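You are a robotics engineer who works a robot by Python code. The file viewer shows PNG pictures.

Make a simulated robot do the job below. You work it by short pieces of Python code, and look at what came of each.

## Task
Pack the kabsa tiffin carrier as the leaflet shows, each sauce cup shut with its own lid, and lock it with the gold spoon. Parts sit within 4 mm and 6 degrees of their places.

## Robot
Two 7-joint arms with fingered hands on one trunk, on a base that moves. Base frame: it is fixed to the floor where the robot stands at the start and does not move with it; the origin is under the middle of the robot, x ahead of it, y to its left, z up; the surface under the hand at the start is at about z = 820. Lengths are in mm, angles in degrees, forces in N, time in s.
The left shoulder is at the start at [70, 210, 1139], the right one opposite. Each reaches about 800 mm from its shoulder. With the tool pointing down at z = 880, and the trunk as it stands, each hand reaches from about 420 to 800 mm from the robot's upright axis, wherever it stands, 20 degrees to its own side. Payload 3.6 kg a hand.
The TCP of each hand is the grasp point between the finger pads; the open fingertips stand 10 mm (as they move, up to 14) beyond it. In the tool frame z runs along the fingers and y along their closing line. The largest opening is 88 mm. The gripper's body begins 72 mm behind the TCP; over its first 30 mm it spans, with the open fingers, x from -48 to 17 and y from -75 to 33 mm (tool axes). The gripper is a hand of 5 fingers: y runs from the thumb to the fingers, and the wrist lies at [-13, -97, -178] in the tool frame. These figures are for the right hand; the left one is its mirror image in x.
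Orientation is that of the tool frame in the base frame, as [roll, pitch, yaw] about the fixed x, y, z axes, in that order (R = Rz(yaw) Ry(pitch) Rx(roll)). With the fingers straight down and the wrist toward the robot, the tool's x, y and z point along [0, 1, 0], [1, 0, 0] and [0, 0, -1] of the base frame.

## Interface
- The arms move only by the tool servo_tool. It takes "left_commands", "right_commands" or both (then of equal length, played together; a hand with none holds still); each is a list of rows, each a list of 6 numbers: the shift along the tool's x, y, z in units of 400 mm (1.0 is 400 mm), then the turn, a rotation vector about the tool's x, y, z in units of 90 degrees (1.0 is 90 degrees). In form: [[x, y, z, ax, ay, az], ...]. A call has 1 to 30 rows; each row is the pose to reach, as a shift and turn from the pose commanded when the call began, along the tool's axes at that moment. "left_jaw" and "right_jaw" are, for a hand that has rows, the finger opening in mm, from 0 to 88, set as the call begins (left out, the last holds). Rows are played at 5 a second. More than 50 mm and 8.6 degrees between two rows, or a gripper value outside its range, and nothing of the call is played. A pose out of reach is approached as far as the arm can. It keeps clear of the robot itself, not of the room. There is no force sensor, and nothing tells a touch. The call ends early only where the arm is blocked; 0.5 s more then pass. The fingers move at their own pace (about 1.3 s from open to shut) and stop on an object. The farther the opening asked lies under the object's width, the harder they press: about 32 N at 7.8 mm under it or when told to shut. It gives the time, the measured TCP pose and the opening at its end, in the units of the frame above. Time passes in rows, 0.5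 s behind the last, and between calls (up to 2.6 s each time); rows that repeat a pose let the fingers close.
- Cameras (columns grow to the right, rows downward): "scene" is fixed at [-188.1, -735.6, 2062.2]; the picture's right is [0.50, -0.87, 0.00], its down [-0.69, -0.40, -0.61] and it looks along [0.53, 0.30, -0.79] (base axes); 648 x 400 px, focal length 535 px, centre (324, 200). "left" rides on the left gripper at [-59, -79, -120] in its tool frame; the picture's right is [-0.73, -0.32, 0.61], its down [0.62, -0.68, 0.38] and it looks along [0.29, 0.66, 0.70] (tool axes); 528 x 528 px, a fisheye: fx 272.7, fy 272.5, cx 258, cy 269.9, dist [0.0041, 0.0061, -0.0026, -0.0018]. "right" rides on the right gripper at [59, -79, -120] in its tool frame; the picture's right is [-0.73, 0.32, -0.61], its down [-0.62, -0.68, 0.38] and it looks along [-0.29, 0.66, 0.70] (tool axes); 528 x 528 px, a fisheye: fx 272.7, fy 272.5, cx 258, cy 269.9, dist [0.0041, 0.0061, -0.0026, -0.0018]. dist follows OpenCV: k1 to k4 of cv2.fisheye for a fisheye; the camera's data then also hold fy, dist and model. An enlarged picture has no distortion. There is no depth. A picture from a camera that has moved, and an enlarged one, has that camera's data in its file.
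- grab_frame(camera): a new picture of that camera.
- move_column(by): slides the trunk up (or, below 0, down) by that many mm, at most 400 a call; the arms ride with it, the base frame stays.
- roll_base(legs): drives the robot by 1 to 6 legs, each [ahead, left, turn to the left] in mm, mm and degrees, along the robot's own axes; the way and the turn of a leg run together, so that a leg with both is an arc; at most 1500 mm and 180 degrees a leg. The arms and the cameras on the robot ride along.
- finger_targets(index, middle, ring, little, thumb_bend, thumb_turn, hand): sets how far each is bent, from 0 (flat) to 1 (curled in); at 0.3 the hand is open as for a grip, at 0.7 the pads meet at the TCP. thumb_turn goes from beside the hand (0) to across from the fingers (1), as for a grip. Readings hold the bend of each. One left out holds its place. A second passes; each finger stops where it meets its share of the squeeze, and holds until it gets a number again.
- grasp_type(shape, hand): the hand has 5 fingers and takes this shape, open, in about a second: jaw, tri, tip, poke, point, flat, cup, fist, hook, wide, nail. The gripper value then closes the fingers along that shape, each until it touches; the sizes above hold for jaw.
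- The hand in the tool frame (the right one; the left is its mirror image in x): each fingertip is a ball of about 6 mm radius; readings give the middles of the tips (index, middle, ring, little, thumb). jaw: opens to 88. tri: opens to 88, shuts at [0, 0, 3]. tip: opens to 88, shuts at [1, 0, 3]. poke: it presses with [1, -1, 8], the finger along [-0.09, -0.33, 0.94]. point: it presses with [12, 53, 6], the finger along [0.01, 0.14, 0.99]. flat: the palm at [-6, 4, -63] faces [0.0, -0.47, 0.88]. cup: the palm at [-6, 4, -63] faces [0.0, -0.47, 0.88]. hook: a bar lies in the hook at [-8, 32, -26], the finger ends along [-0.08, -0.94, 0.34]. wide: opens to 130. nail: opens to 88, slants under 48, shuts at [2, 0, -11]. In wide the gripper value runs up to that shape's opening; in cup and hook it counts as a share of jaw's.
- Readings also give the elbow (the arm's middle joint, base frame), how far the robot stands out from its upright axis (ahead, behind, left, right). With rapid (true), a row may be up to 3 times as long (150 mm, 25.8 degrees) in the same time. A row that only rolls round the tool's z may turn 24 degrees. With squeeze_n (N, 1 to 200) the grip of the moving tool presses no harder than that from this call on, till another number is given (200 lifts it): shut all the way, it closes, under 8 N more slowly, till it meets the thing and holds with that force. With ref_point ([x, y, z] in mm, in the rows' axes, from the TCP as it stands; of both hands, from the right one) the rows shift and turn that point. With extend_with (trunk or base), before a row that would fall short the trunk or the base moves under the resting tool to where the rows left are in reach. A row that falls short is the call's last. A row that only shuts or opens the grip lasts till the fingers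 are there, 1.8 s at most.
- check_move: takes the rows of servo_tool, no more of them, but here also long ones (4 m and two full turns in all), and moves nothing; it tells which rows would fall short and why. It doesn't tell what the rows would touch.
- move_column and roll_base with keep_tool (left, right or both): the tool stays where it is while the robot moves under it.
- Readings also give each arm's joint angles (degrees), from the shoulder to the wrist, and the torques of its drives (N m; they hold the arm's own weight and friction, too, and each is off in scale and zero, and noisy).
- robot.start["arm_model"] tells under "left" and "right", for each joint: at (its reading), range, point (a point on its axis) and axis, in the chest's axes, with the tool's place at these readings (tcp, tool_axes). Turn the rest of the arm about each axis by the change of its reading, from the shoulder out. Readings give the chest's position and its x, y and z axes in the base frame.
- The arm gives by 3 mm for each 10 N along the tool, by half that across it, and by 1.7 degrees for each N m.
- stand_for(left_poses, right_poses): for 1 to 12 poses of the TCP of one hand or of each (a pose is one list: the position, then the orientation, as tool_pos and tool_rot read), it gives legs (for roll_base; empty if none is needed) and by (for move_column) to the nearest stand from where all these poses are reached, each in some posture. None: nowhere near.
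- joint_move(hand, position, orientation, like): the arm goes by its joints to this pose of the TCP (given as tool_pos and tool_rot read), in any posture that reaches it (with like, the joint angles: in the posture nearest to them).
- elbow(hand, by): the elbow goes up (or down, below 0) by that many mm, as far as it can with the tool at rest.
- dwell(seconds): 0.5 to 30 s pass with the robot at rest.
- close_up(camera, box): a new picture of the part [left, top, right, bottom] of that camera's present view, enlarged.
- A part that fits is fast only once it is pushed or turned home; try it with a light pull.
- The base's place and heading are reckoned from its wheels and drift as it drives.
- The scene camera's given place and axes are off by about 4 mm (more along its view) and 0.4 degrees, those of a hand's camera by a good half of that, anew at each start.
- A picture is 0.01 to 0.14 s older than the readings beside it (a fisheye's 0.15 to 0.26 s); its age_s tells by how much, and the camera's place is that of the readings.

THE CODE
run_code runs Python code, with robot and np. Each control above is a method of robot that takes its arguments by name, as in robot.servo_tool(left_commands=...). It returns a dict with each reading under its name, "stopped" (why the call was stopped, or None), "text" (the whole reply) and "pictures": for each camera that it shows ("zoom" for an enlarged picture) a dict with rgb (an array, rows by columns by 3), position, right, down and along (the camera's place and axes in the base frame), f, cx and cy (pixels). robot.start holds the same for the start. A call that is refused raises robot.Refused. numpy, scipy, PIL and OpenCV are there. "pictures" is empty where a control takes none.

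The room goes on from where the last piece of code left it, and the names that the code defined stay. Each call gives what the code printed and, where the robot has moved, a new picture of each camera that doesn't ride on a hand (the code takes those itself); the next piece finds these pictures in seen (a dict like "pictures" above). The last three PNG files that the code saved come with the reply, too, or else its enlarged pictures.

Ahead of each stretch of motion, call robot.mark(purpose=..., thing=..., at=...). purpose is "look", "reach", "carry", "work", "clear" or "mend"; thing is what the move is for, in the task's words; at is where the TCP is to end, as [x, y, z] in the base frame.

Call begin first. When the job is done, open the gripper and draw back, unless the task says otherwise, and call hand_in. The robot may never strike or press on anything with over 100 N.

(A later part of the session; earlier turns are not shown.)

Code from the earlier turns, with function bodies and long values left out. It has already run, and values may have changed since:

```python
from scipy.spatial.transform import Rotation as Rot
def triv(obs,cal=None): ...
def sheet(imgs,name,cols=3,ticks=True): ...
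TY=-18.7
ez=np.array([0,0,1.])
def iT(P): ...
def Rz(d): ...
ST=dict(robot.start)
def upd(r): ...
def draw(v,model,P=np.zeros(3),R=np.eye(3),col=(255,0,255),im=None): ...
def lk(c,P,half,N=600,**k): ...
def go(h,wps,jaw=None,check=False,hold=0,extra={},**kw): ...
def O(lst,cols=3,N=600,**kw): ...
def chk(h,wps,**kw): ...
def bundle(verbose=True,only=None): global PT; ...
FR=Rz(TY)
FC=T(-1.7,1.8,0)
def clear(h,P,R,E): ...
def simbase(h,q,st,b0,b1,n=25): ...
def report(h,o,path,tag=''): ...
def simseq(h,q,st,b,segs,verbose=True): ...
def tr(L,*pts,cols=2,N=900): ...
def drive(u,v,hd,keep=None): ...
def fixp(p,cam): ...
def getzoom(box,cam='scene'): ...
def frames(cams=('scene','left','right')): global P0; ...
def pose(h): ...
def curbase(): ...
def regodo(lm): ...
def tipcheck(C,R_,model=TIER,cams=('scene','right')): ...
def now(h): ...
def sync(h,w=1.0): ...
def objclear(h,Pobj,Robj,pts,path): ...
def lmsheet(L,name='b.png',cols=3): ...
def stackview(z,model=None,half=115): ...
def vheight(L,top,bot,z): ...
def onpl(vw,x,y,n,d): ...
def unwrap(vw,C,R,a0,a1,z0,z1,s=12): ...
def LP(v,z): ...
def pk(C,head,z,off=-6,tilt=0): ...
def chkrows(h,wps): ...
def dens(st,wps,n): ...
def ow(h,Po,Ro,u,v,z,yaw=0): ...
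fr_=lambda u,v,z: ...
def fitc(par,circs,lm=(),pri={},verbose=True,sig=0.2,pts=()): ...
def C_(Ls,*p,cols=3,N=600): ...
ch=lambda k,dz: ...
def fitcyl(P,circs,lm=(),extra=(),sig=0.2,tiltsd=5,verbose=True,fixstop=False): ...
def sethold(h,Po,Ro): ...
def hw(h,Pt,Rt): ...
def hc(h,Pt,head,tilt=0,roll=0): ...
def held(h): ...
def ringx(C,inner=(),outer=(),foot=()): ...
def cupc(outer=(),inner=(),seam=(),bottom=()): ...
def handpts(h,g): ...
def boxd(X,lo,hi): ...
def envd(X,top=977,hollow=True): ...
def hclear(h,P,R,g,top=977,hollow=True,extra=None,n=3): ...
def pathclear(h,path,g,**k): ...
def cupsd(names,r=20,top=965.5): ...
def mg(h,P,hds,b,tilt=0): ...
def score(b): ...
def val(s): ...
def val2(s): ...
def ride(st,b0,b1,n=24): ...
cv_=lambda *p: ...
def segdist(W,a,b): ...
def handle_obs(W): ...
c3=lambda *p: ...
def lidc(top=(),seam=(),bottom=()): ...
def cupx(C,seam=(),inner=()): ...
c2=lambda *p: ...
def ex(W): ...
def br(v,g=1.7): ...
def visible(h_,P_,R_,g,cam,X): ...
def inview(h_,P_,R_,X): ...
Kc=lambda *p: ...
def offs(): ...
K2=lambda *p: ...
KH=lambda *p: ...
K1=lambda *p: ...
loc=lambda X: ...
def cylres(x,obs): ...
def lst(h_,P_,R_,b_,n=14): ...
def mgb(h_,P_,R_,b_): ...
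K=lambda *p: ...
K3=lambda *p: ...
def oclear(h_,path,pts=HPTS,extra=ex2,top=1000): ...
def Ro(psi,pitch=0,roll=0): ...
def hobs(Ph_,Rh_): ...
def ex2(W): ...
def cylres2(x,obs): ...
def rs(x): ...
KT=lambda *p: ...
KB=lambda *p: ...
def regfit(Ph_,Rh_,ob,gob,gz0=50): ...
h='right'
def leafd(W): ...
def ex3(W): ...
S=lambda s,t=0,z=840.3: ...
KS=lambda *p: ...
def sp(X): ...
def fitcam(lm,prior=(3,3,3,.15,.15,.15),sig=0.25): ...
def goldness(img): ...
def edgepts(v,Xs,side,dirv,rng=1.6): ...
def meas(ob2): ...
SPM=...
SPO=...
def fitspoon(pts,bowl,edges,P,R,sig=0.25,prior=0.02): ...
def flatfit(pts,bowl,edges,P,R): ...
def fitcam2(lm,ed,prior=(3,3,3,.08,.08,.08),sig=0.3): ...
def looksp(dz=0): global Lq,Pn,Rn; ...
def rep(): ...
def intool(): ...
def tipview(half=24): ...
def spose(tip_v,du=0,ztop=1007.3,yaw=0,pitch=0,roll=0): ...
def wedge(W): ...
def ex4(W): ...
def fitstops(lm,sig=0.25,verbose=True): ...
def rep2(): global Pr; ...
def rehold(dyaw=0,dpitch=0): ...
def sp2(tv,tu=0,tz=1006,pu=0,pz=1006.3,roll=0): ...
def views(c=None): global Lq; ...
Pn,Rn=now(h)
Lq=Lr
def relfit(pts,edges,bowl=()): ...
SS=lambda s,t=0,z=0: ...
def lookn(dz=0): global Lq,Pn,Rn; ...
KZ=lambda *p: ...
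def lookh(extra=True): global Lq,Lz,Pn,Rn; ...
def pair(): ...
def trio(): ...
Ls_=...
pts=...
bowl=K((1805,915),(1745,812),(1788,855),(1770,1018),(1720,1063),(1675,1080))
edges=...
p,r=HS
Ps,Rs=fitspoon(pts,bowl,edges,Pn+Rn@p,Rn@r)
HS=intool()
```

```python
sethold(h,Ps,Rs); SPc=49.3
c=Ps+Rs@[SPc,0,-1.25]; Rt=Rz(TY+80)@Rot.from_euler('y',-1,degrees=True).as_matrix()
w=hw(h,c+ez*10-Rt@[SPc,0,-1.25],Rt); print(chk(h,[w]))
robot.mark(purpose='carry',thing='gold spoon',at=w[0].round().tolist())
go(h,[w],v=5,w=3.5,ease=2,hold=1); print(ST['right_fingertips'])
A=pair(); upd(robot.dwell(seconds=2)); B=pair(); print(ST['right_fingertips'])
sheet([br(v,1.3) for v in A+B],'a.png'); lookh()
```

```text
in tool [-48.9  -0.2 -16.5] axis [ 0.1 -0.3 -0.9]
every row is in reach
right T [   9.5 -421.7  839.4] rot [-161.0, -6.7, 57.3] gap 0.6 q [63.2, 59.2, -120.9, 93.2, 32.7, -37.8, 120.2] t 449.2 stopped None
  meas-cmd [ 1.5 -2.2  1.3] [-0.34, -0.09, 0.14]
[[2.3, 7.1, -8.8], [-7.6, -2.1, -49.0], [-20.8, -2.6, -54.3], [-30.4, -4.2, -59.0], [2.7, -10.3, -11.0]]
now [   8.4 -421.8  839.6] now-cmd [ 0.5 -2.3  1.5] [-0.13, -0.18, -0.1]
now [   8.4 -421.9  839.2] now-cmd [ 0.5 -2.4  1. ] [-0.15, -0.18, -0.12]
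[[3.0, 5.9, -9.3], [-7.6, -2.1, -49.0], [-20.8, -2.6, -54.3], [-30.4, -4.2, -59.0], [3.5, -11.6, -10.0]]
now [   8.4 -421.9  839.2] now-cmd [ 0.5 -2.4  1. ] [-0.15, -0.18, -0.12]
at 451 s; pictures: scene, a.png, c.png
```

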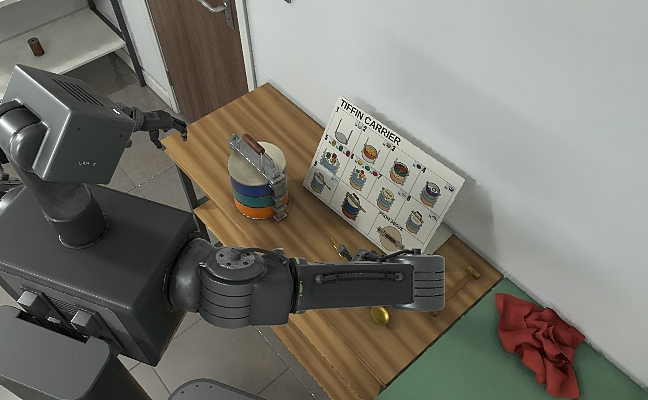

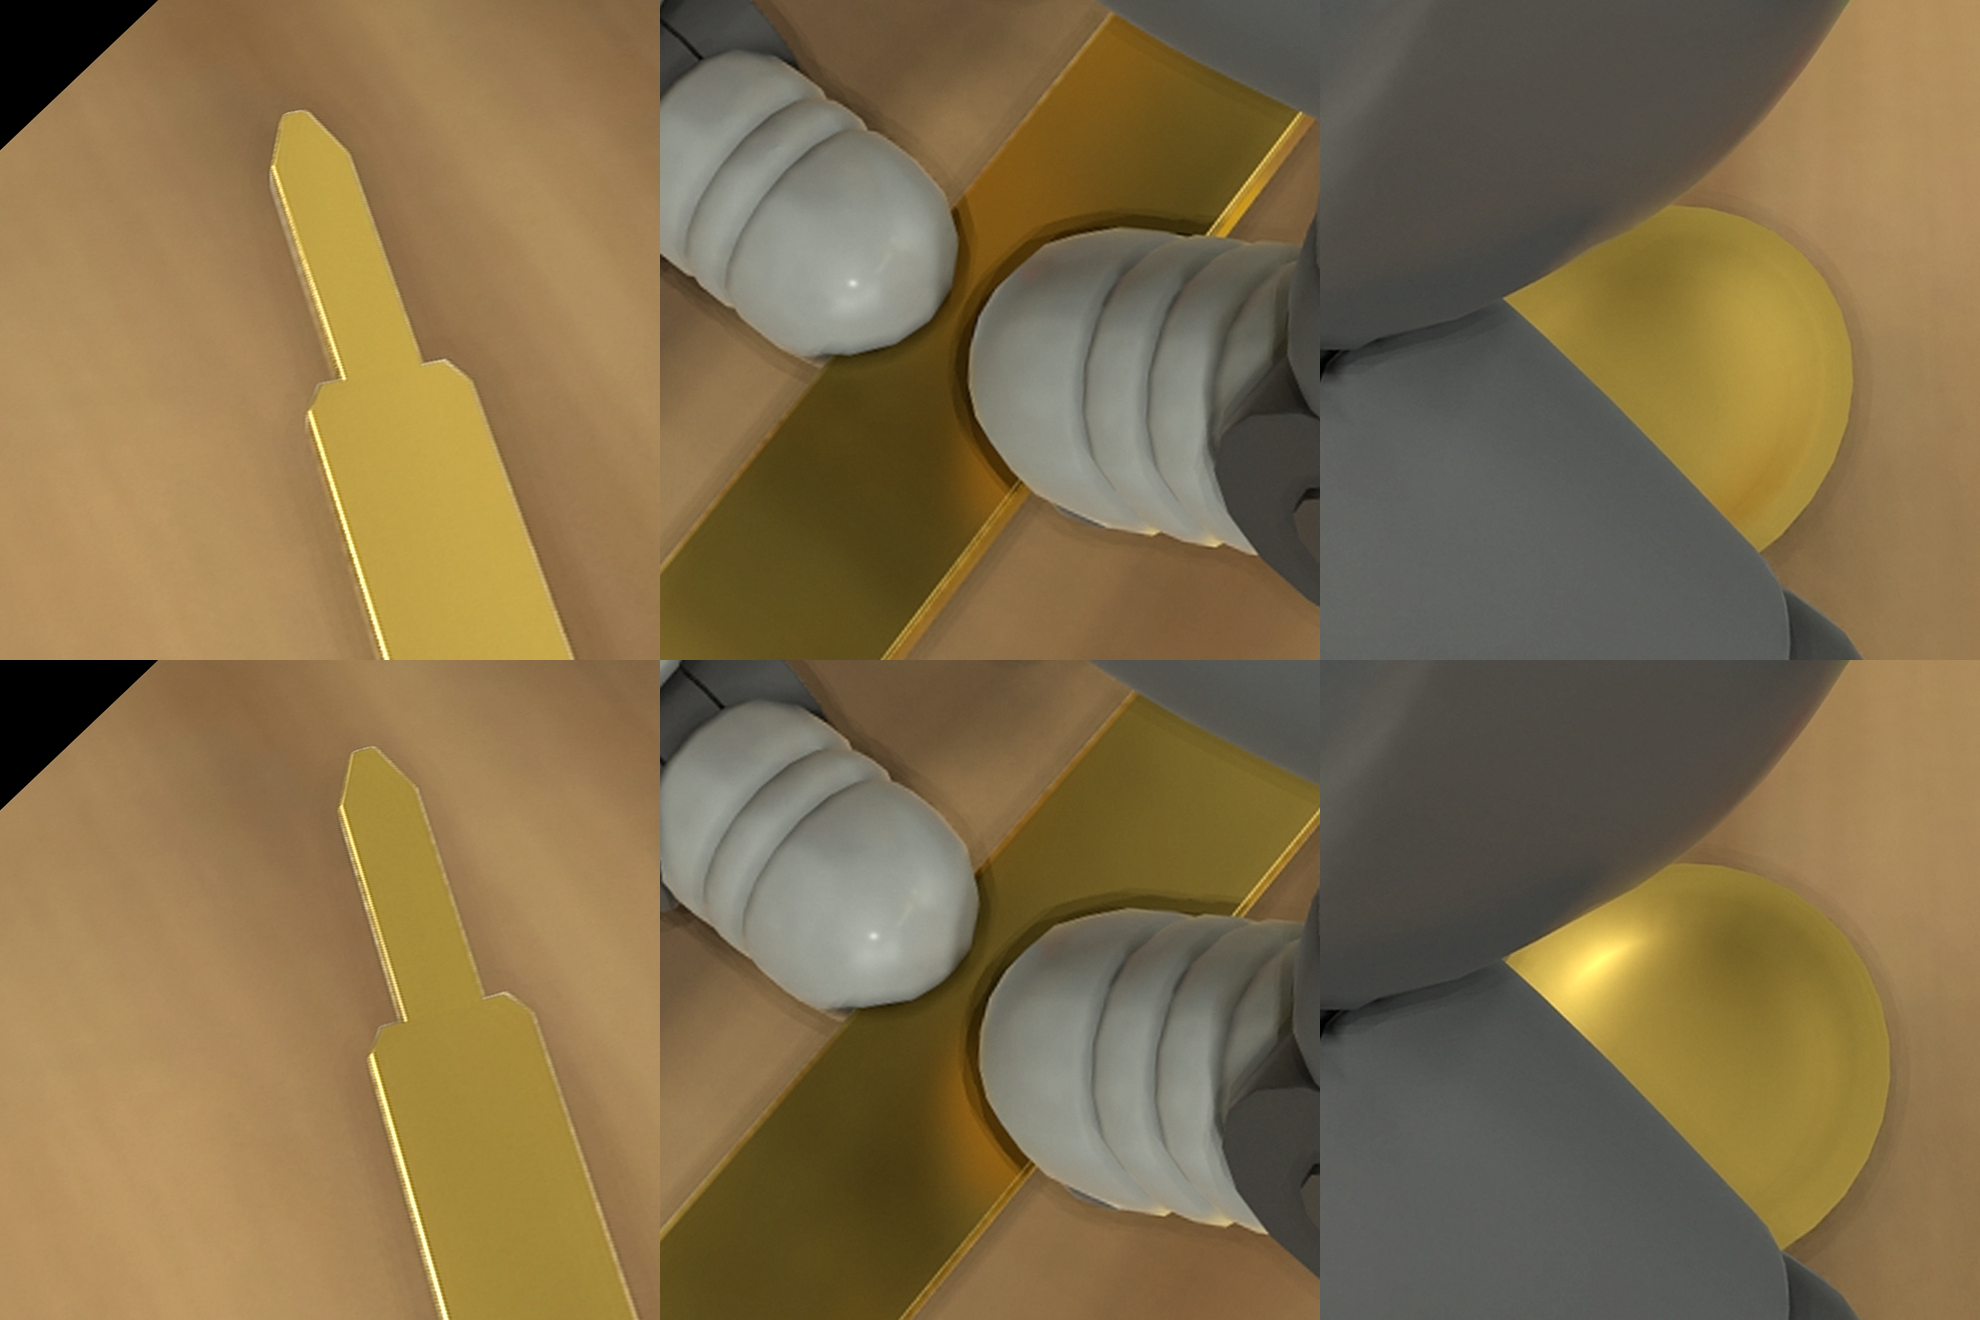

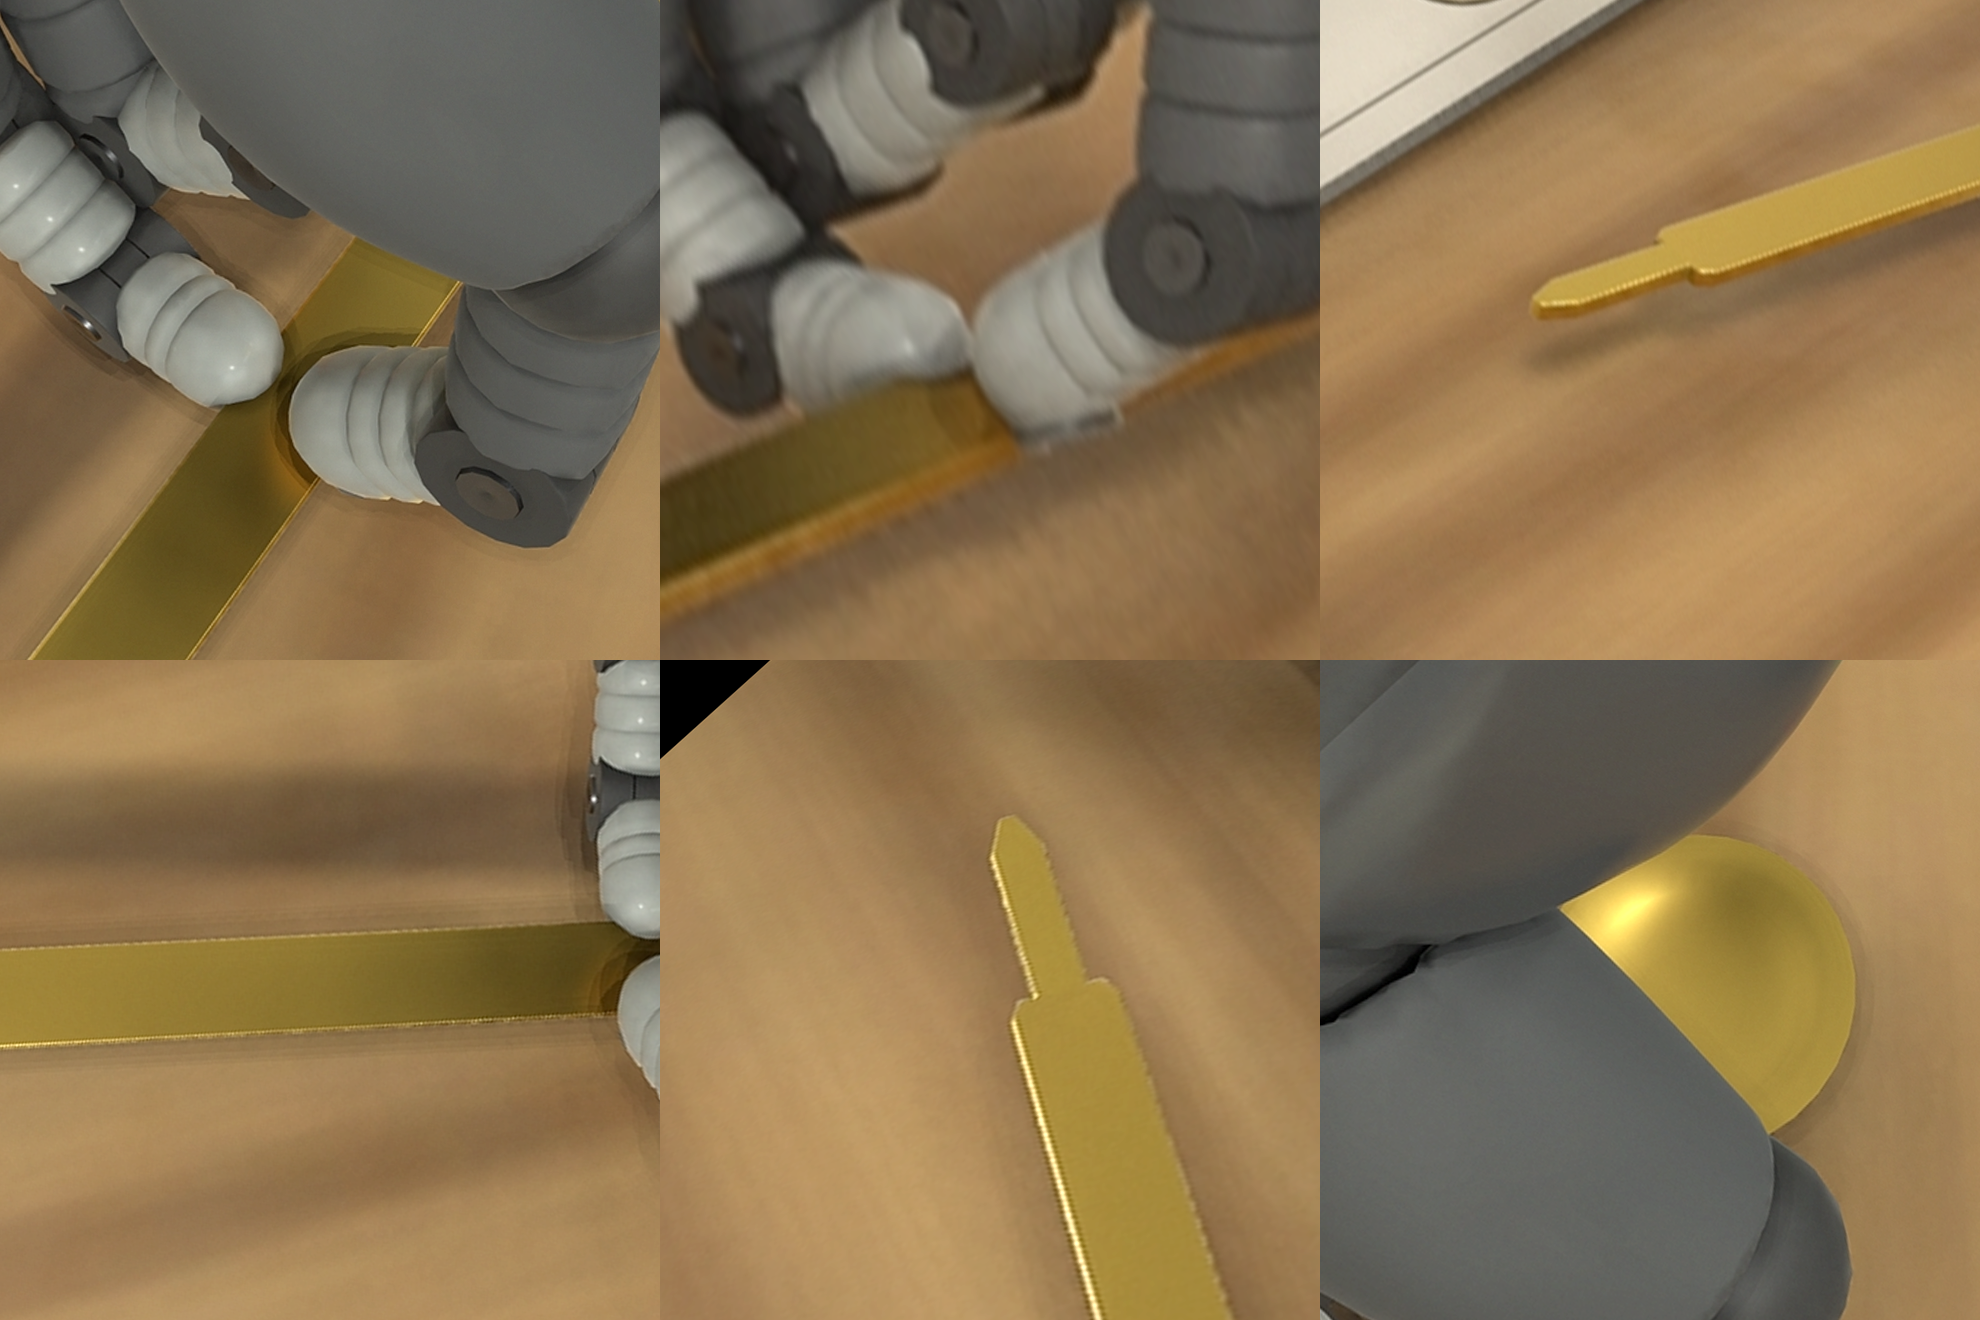

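```python
pts=O(Lq,N=660,tip=[(1007,817)],sL=[(1018,1003)],sR=[(1104,980)],cL=[(1016,1021)],cR=[(1121,994)],bL=[(1040,997)],bR=[(1087,983)])
bowl=K((1856,1000),(1700,835),(1790,865),(1840,930),(1825,1085),(1775,1131))
edges=[((-5.8,-0.1),o) for o in K((28,659),(220,410),(357,237),(0,948),(600,922))]+[((5.8,-2.4),o) for o in K((191,659),(320,484),(0,1048),(618,1016))]
p,r=HS; Ps,Rs=fitspoon(pts,bowl,edges,Pn+Rn@p,Rn@r)
print('tips in spoon',[(Rs.T@(Pn+Rn@f-Ps)).round(1).tolist() for f in np.array(ST['right_fingertips'])[[0,4]]]); HS=intool()
def trio():
    frames(['right','left']); Pn_,Rn_=pose(h); p,r=HS; SH=lambda s,t=0,z=0:Pn_+Rn_@(p+r@np.array([s,t,z],float))
    return [lk('right',SH(208),28,495),lk('right',SH(50,0,1),16,495),lk('right',SH(-30,0,0),32,495),lk('left',SH(205),34,495)]
Ls_=trio()
for i in range(3):
    upd(robot.dwell(seconds=1)); print(ST['time'],np.array(ST['right_fingertips'])[[0,4]].tolist(),ST['right_finger_gap'],ST['right_bend']); Ls_+=trio()
sheet([br(v,1.3) for v in Ls_],'c.png',cols=4)
```

```text
neck [  -2.3 -468.9  845. ] tip [  46.2 -250.6  861.2] roll,pitch,yaw [-12.   -4.1  77.5] sd [0.3 0.5 0.4 0.7 1.2 0.1] 
 res [0.2, 0.2, 0.2, -0.0, 0.0, -0.2, -0.4, 0.3, 0.1, -0.3, -0.5, 0.1, 0.2, -0.0, -0.0, 0.1, 0.1, -0.2, -0.0, 0.2, -0.0, -0.1, 0.1, -0.0, 0.0, -0.1, 0.1, 0.0, 0.0]
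tips in spoon [[50.1, -8.2, -4.1], [50.8, 6.4, 5.5]]
in tool neck [-47.2  -2.6 -11.4] tip [176.6  -5.6   1.1] rpy [-30.8   3.2   0.8]
452.2 [[3.0, 5.9, -9.3], [3.5, -11.6, -10.0]] 0.9 [0.75, 1.0, 1.0, 1.0, 0.5, 1.0]
453.2 [[3.3, 6.4, -9.8], [3.5, -11.6, -10.0]] 0.5 [0.75, 1.0, 1.0, 1.0, 0.5, 1.0]
454.2 [[3.3, 6.4, -9.8], [3.5, -11.6, -10.0]] 0.5 [0.75, 1.0, 1.0, 1.0, 0.5, 1.0]
at 454 s; pictures: scene, c.png
```

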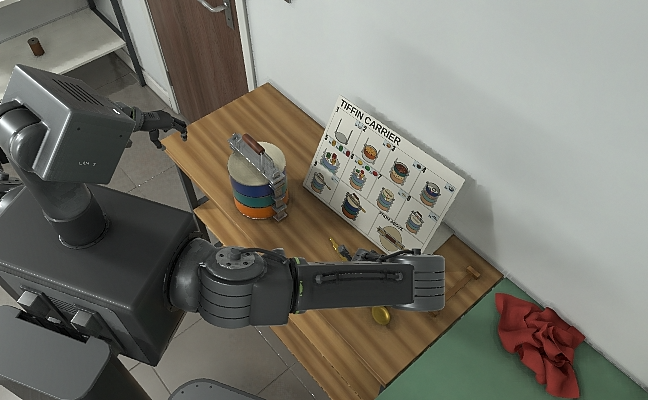

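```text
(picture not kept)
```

```python
lookh()
```

```text
now [   8.4 -421.9  839.2] now-cmd [ 0.5 -2.4  1. ] [-0.15, -0.19, -0.12]
at 454 s; pictures: c.png
```

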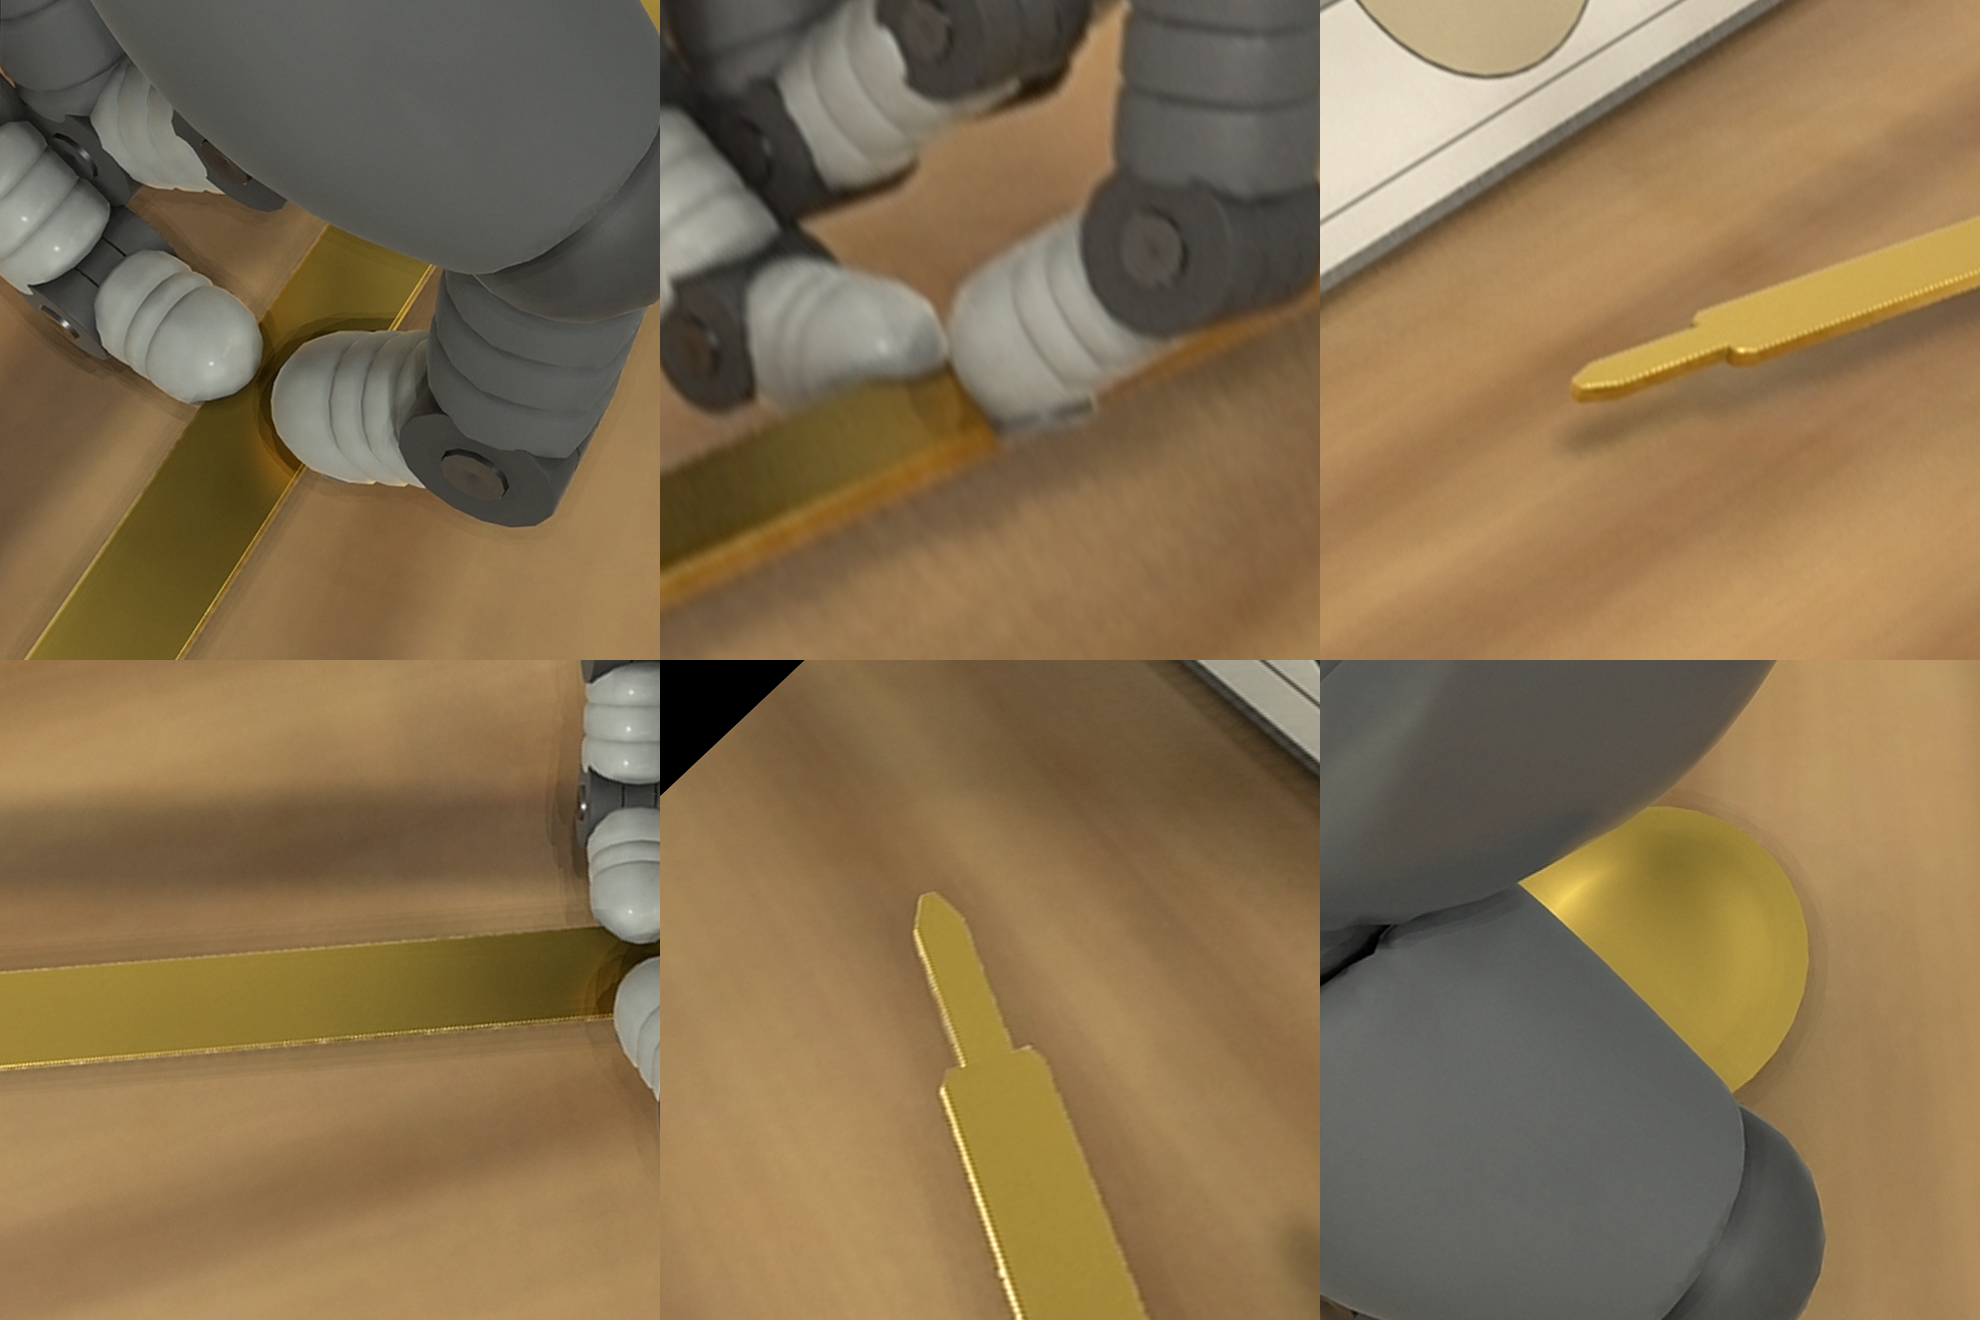

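```python
import inspect
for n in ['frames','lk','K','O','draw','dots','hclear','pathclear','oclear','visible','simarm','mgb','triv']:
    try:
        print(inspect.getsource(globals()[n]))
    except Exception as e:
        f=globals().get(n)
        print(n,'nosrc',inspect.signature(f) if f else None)
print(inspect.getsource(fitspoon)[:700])
print(SPM if isinstance(SPM,dict) else type(SPM))
print({k:(FR.T@(v-FC)).round(1).tolist() for k,v in PT.items()})
sheet([br(v,1.35) for v in Lq],'c.png')
```

```text
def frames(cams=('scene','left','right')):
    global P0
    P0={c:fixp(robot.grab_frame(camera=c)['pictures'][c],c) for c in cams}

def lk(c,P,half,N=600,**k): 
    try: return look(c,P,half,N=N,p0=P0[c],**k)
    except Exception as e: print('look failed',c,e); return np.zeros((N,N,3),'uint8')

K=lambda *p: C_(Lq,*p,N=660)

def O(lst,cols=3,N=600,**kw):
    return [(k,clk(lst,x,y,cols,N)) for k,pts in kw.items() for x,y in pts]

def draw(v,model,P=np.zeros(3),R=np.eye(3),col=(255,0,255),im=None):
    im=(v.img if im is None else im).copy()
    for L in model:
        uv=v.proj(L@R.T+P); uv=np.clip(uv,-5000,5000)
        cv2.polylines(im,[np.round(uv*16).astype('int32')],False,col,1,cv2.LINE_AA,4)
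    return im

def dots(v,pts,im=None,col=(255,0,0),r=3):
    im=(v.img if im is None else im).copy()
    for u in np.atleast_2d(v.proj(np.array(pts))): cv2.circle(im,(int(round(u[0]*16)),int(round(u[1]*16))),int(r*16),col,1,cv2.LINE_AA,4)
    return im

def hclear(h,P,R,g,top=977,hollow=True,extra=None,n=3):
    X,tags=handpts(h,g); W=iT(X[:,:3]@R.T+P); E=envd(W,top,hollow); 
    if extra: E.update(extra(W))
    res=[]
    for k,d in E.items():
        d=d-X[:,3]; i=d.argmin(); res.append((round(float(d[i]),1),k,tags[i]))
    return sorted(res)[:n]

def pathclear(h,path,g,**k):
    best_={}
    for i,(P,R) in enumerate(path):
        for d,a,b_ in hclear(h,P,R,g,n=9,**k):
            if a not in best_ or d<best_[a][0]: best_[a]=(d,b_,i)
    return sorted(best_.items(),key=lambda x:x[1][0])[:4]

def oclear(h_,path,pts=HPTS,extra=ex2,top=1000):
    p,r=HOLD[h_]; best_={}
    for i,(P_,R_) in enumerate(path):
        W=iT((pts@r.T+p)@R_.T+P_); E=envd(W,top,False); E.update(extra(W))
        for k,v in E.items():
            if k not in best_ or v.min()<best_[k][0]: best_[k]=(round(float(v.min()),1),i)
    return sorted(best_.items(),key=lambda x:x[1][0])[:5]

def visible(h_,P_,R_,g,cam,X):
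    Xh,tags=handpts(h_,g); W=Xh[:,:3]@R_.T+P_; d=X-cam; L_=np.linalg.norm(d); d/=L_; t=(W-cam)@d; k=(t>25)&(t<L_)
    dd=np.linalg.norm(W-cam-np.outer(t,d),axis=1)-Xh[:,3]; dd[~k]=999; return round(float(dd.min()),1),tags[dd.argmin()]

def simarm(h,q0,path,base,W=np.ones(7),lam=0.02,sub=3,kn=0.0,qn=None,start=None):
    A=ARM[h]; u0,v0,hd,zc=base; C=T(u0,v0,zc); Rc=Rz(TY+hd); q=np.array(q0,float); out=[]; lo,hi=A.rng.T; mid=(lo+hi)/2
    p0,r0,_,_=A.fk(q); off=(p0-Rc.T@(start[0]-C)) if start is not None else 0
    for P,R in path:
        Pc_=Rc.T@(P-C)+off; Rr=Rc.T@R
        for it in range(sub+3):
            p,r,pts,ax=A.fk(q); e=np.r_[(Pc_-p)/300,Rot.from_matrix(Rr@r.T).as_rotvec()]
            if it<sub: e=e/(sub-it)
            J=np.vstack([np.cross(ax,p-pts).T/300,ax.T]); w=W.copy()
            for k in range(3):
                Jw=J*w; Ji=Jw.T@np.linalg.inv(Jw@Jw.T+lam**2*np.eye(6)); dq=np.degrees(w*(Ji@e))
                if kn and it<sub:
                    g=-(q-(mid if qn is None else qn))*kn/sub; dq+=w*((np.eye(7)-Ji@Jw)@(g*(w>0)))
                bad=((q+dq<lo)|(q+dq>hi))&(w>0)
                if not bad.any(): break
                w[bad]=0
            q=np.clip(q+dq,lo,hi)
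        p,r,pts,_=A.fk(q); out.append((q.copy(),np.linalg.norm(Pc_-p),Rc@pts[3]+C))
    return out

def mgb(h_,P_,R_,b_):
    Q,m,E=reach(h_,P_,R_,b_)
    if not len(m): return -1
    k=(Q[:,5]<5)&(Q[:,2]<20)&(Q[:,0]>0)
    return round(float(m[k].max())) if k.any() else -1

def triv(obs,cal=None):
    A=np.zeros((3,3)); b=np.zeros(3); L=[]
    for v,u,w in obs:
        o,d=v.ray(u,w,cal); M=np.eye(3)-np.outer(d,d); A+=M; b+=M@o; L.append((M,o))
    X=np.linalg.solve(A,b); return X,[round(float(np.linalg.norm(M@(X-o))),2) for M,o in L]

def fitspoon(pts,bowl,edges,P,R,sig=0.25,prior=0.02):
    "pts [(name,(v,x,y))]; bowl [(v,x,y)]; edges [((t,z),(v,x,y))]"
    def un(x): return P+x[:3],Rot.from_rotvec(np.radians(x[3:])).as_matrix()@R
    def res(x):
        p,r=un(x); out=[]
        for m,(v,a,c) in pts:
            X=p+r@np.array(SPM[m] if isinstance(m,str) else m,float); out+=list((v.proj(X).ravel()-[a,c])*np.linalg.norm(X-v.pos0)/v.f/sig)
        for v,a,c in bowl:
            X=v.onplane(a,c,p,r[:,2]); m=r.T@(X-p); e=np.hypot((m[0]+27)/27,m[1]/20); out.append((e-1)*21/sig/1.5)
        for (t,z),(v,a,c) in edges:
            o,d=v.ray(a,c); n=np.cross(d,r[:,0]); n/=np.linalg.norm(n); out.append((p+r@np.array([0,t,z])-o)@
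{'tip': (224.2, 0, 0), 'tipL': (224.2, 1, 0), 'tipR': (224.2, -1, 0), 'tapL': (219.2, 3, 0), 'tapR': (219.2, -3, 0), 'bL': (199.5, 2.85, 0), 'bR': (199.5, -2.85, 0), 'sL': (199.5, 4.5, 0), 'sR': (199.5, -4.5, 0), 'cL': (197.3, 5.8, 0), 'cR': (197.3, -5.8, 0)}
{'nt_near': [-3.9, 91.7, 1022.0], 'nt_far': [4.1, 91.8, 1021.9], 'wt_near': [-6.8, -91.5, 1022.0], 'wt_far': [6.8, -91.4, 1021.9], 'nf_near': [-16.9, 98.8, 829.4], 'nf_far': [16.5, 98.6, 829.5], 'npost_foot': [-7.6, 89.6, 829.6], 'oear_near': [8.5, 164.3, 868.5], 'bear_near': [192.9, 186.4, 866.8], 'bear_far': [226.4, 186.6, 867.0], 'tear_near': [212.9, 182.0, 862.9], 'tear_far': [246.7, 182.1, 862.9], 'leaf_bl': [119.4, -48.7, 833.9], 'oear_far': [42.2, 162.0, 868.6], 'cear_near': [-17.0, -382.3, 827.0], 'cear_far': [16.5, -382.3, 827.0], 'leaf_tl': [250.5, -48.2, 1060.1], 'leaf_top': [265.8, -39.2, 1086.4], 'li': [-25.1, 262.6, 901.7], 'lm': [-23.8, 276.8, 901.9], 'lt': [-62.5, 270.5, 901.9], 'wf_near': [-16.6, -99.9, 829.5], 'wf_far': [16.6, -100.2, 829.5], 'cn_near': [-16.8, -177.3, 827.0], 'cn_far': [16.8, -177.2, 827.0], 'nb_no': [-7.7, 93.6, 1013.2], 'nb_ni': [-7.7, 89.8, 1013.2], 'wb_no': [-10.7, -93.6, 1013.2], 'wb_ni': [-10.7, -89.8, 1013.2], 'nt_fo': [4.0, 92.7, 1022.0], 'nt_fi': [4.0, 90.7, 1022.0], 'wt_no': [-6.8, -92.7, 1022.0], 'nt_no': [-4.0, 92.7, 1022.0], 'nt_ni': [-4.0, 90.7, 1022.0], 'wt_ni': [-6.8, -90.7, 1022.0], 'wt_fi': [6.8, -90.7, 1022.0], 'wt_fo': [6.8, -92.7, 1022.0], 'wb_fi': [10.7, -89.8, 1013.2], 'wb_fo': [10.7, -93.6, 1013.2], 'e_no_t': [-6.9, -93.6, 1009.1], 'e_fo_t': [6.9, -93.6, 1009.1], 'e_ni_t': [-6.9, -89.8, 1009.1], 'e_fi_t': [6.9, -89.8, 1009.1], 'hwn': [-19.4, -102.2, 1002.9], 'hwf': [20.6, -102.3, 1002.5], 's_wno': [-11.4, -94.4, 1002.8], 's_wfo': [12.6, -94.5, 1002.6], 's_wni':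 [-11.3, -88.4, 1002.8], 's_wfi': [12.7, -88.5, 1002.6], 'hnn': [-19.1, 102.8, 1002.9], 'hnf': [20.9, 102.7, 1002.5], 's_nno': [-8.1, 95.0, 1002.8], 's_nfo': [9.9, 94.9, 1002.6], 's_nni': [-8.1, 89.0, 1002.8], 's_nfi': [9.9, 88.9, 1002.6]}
at 454 s; pictures: c.png
```

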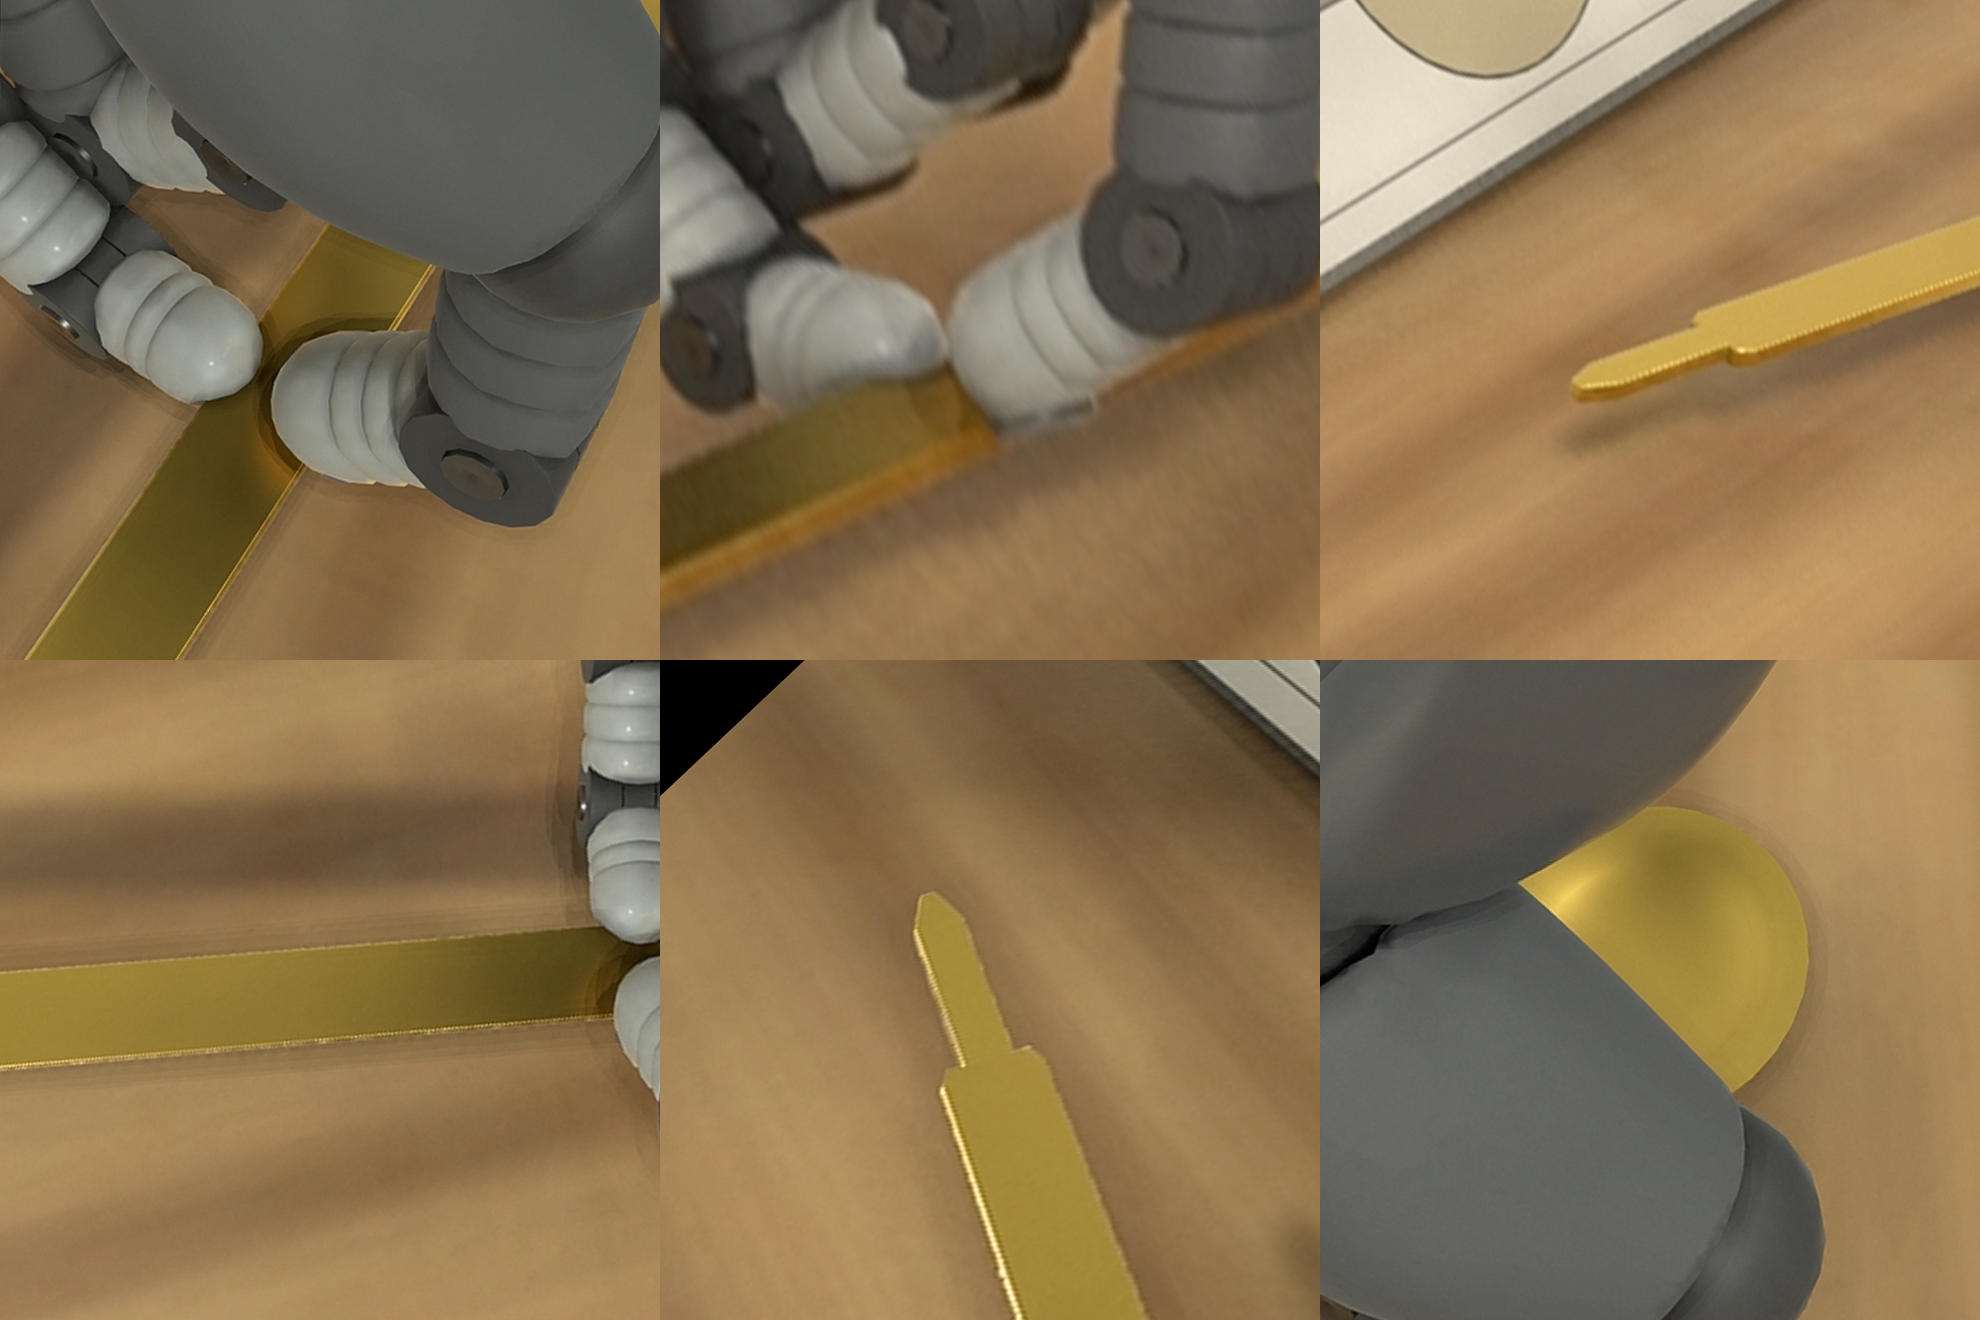

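```python
p,r=HS; Ps,Rs=Pn+Rn@p,Rn@r
pts=O(Lq,N=660,tip=[(927,893)],sL=[(947,1071)],sR=[(1029,1047)],cL=[(944,1088)],cR=[(1046,1061)],bL=[(967,1064)],bR=[(1013,1051)])
bowl=K((1809,960),(1660,806),(1745,835),(1795,895),(1780,1045),(1735,1090))
edges=[((-5.8,-0.1),o) for o in K((25,659),(203,405),(329,225),(0,972),(595,927))]+[((5.8,-2.4),o) for o in K((181,659),(305,468),(0,1070),(613,1018))]
Ps,Rs=fitspoon(pts,bowl,edges,Ps,Rs); HS2=intool()
sheet([draw(v,SPO,Ps,Rs,im=br(v,1.35)) for v in Lq],'c.png')
print(ST['right_fingertips'])
```

```text
neck [  -1.  -469.5  844.8] tip [  43.2 -250.3  860.9] roll,pitch,yaw [-7.6 -4.1 78.6] sd [0.3 0.5 0.4 0.7 1.3 0.1] 
 res [0.2, 0.1, 0.1, -0.1, 0.0, -0.1, -0.3, 0.2, 0.1, -0.3, -0.5, 0.2, 0.1, -0.1, -0.1, 0.2, 0.0, -0.1, -0.0, 0.1, 0.1, 0.1, 0.2, 0.1, 0.1, -0.2, -0.1, 0.0, -0.1]
in tool neck [-47.5  -1.2 -11.7] tip [176.2  -8.4   2.3] rpy [-26.2   3.6   1.8]
[[3.3, 6.4, -9.8], [-7.6, -2.1, -49.0], [-20.8, -2.6, -54.3], [-30.4, -4.2, -59.0], [3.5, -11.6, -10.0]]
at 454 s; pictures: c.png
```

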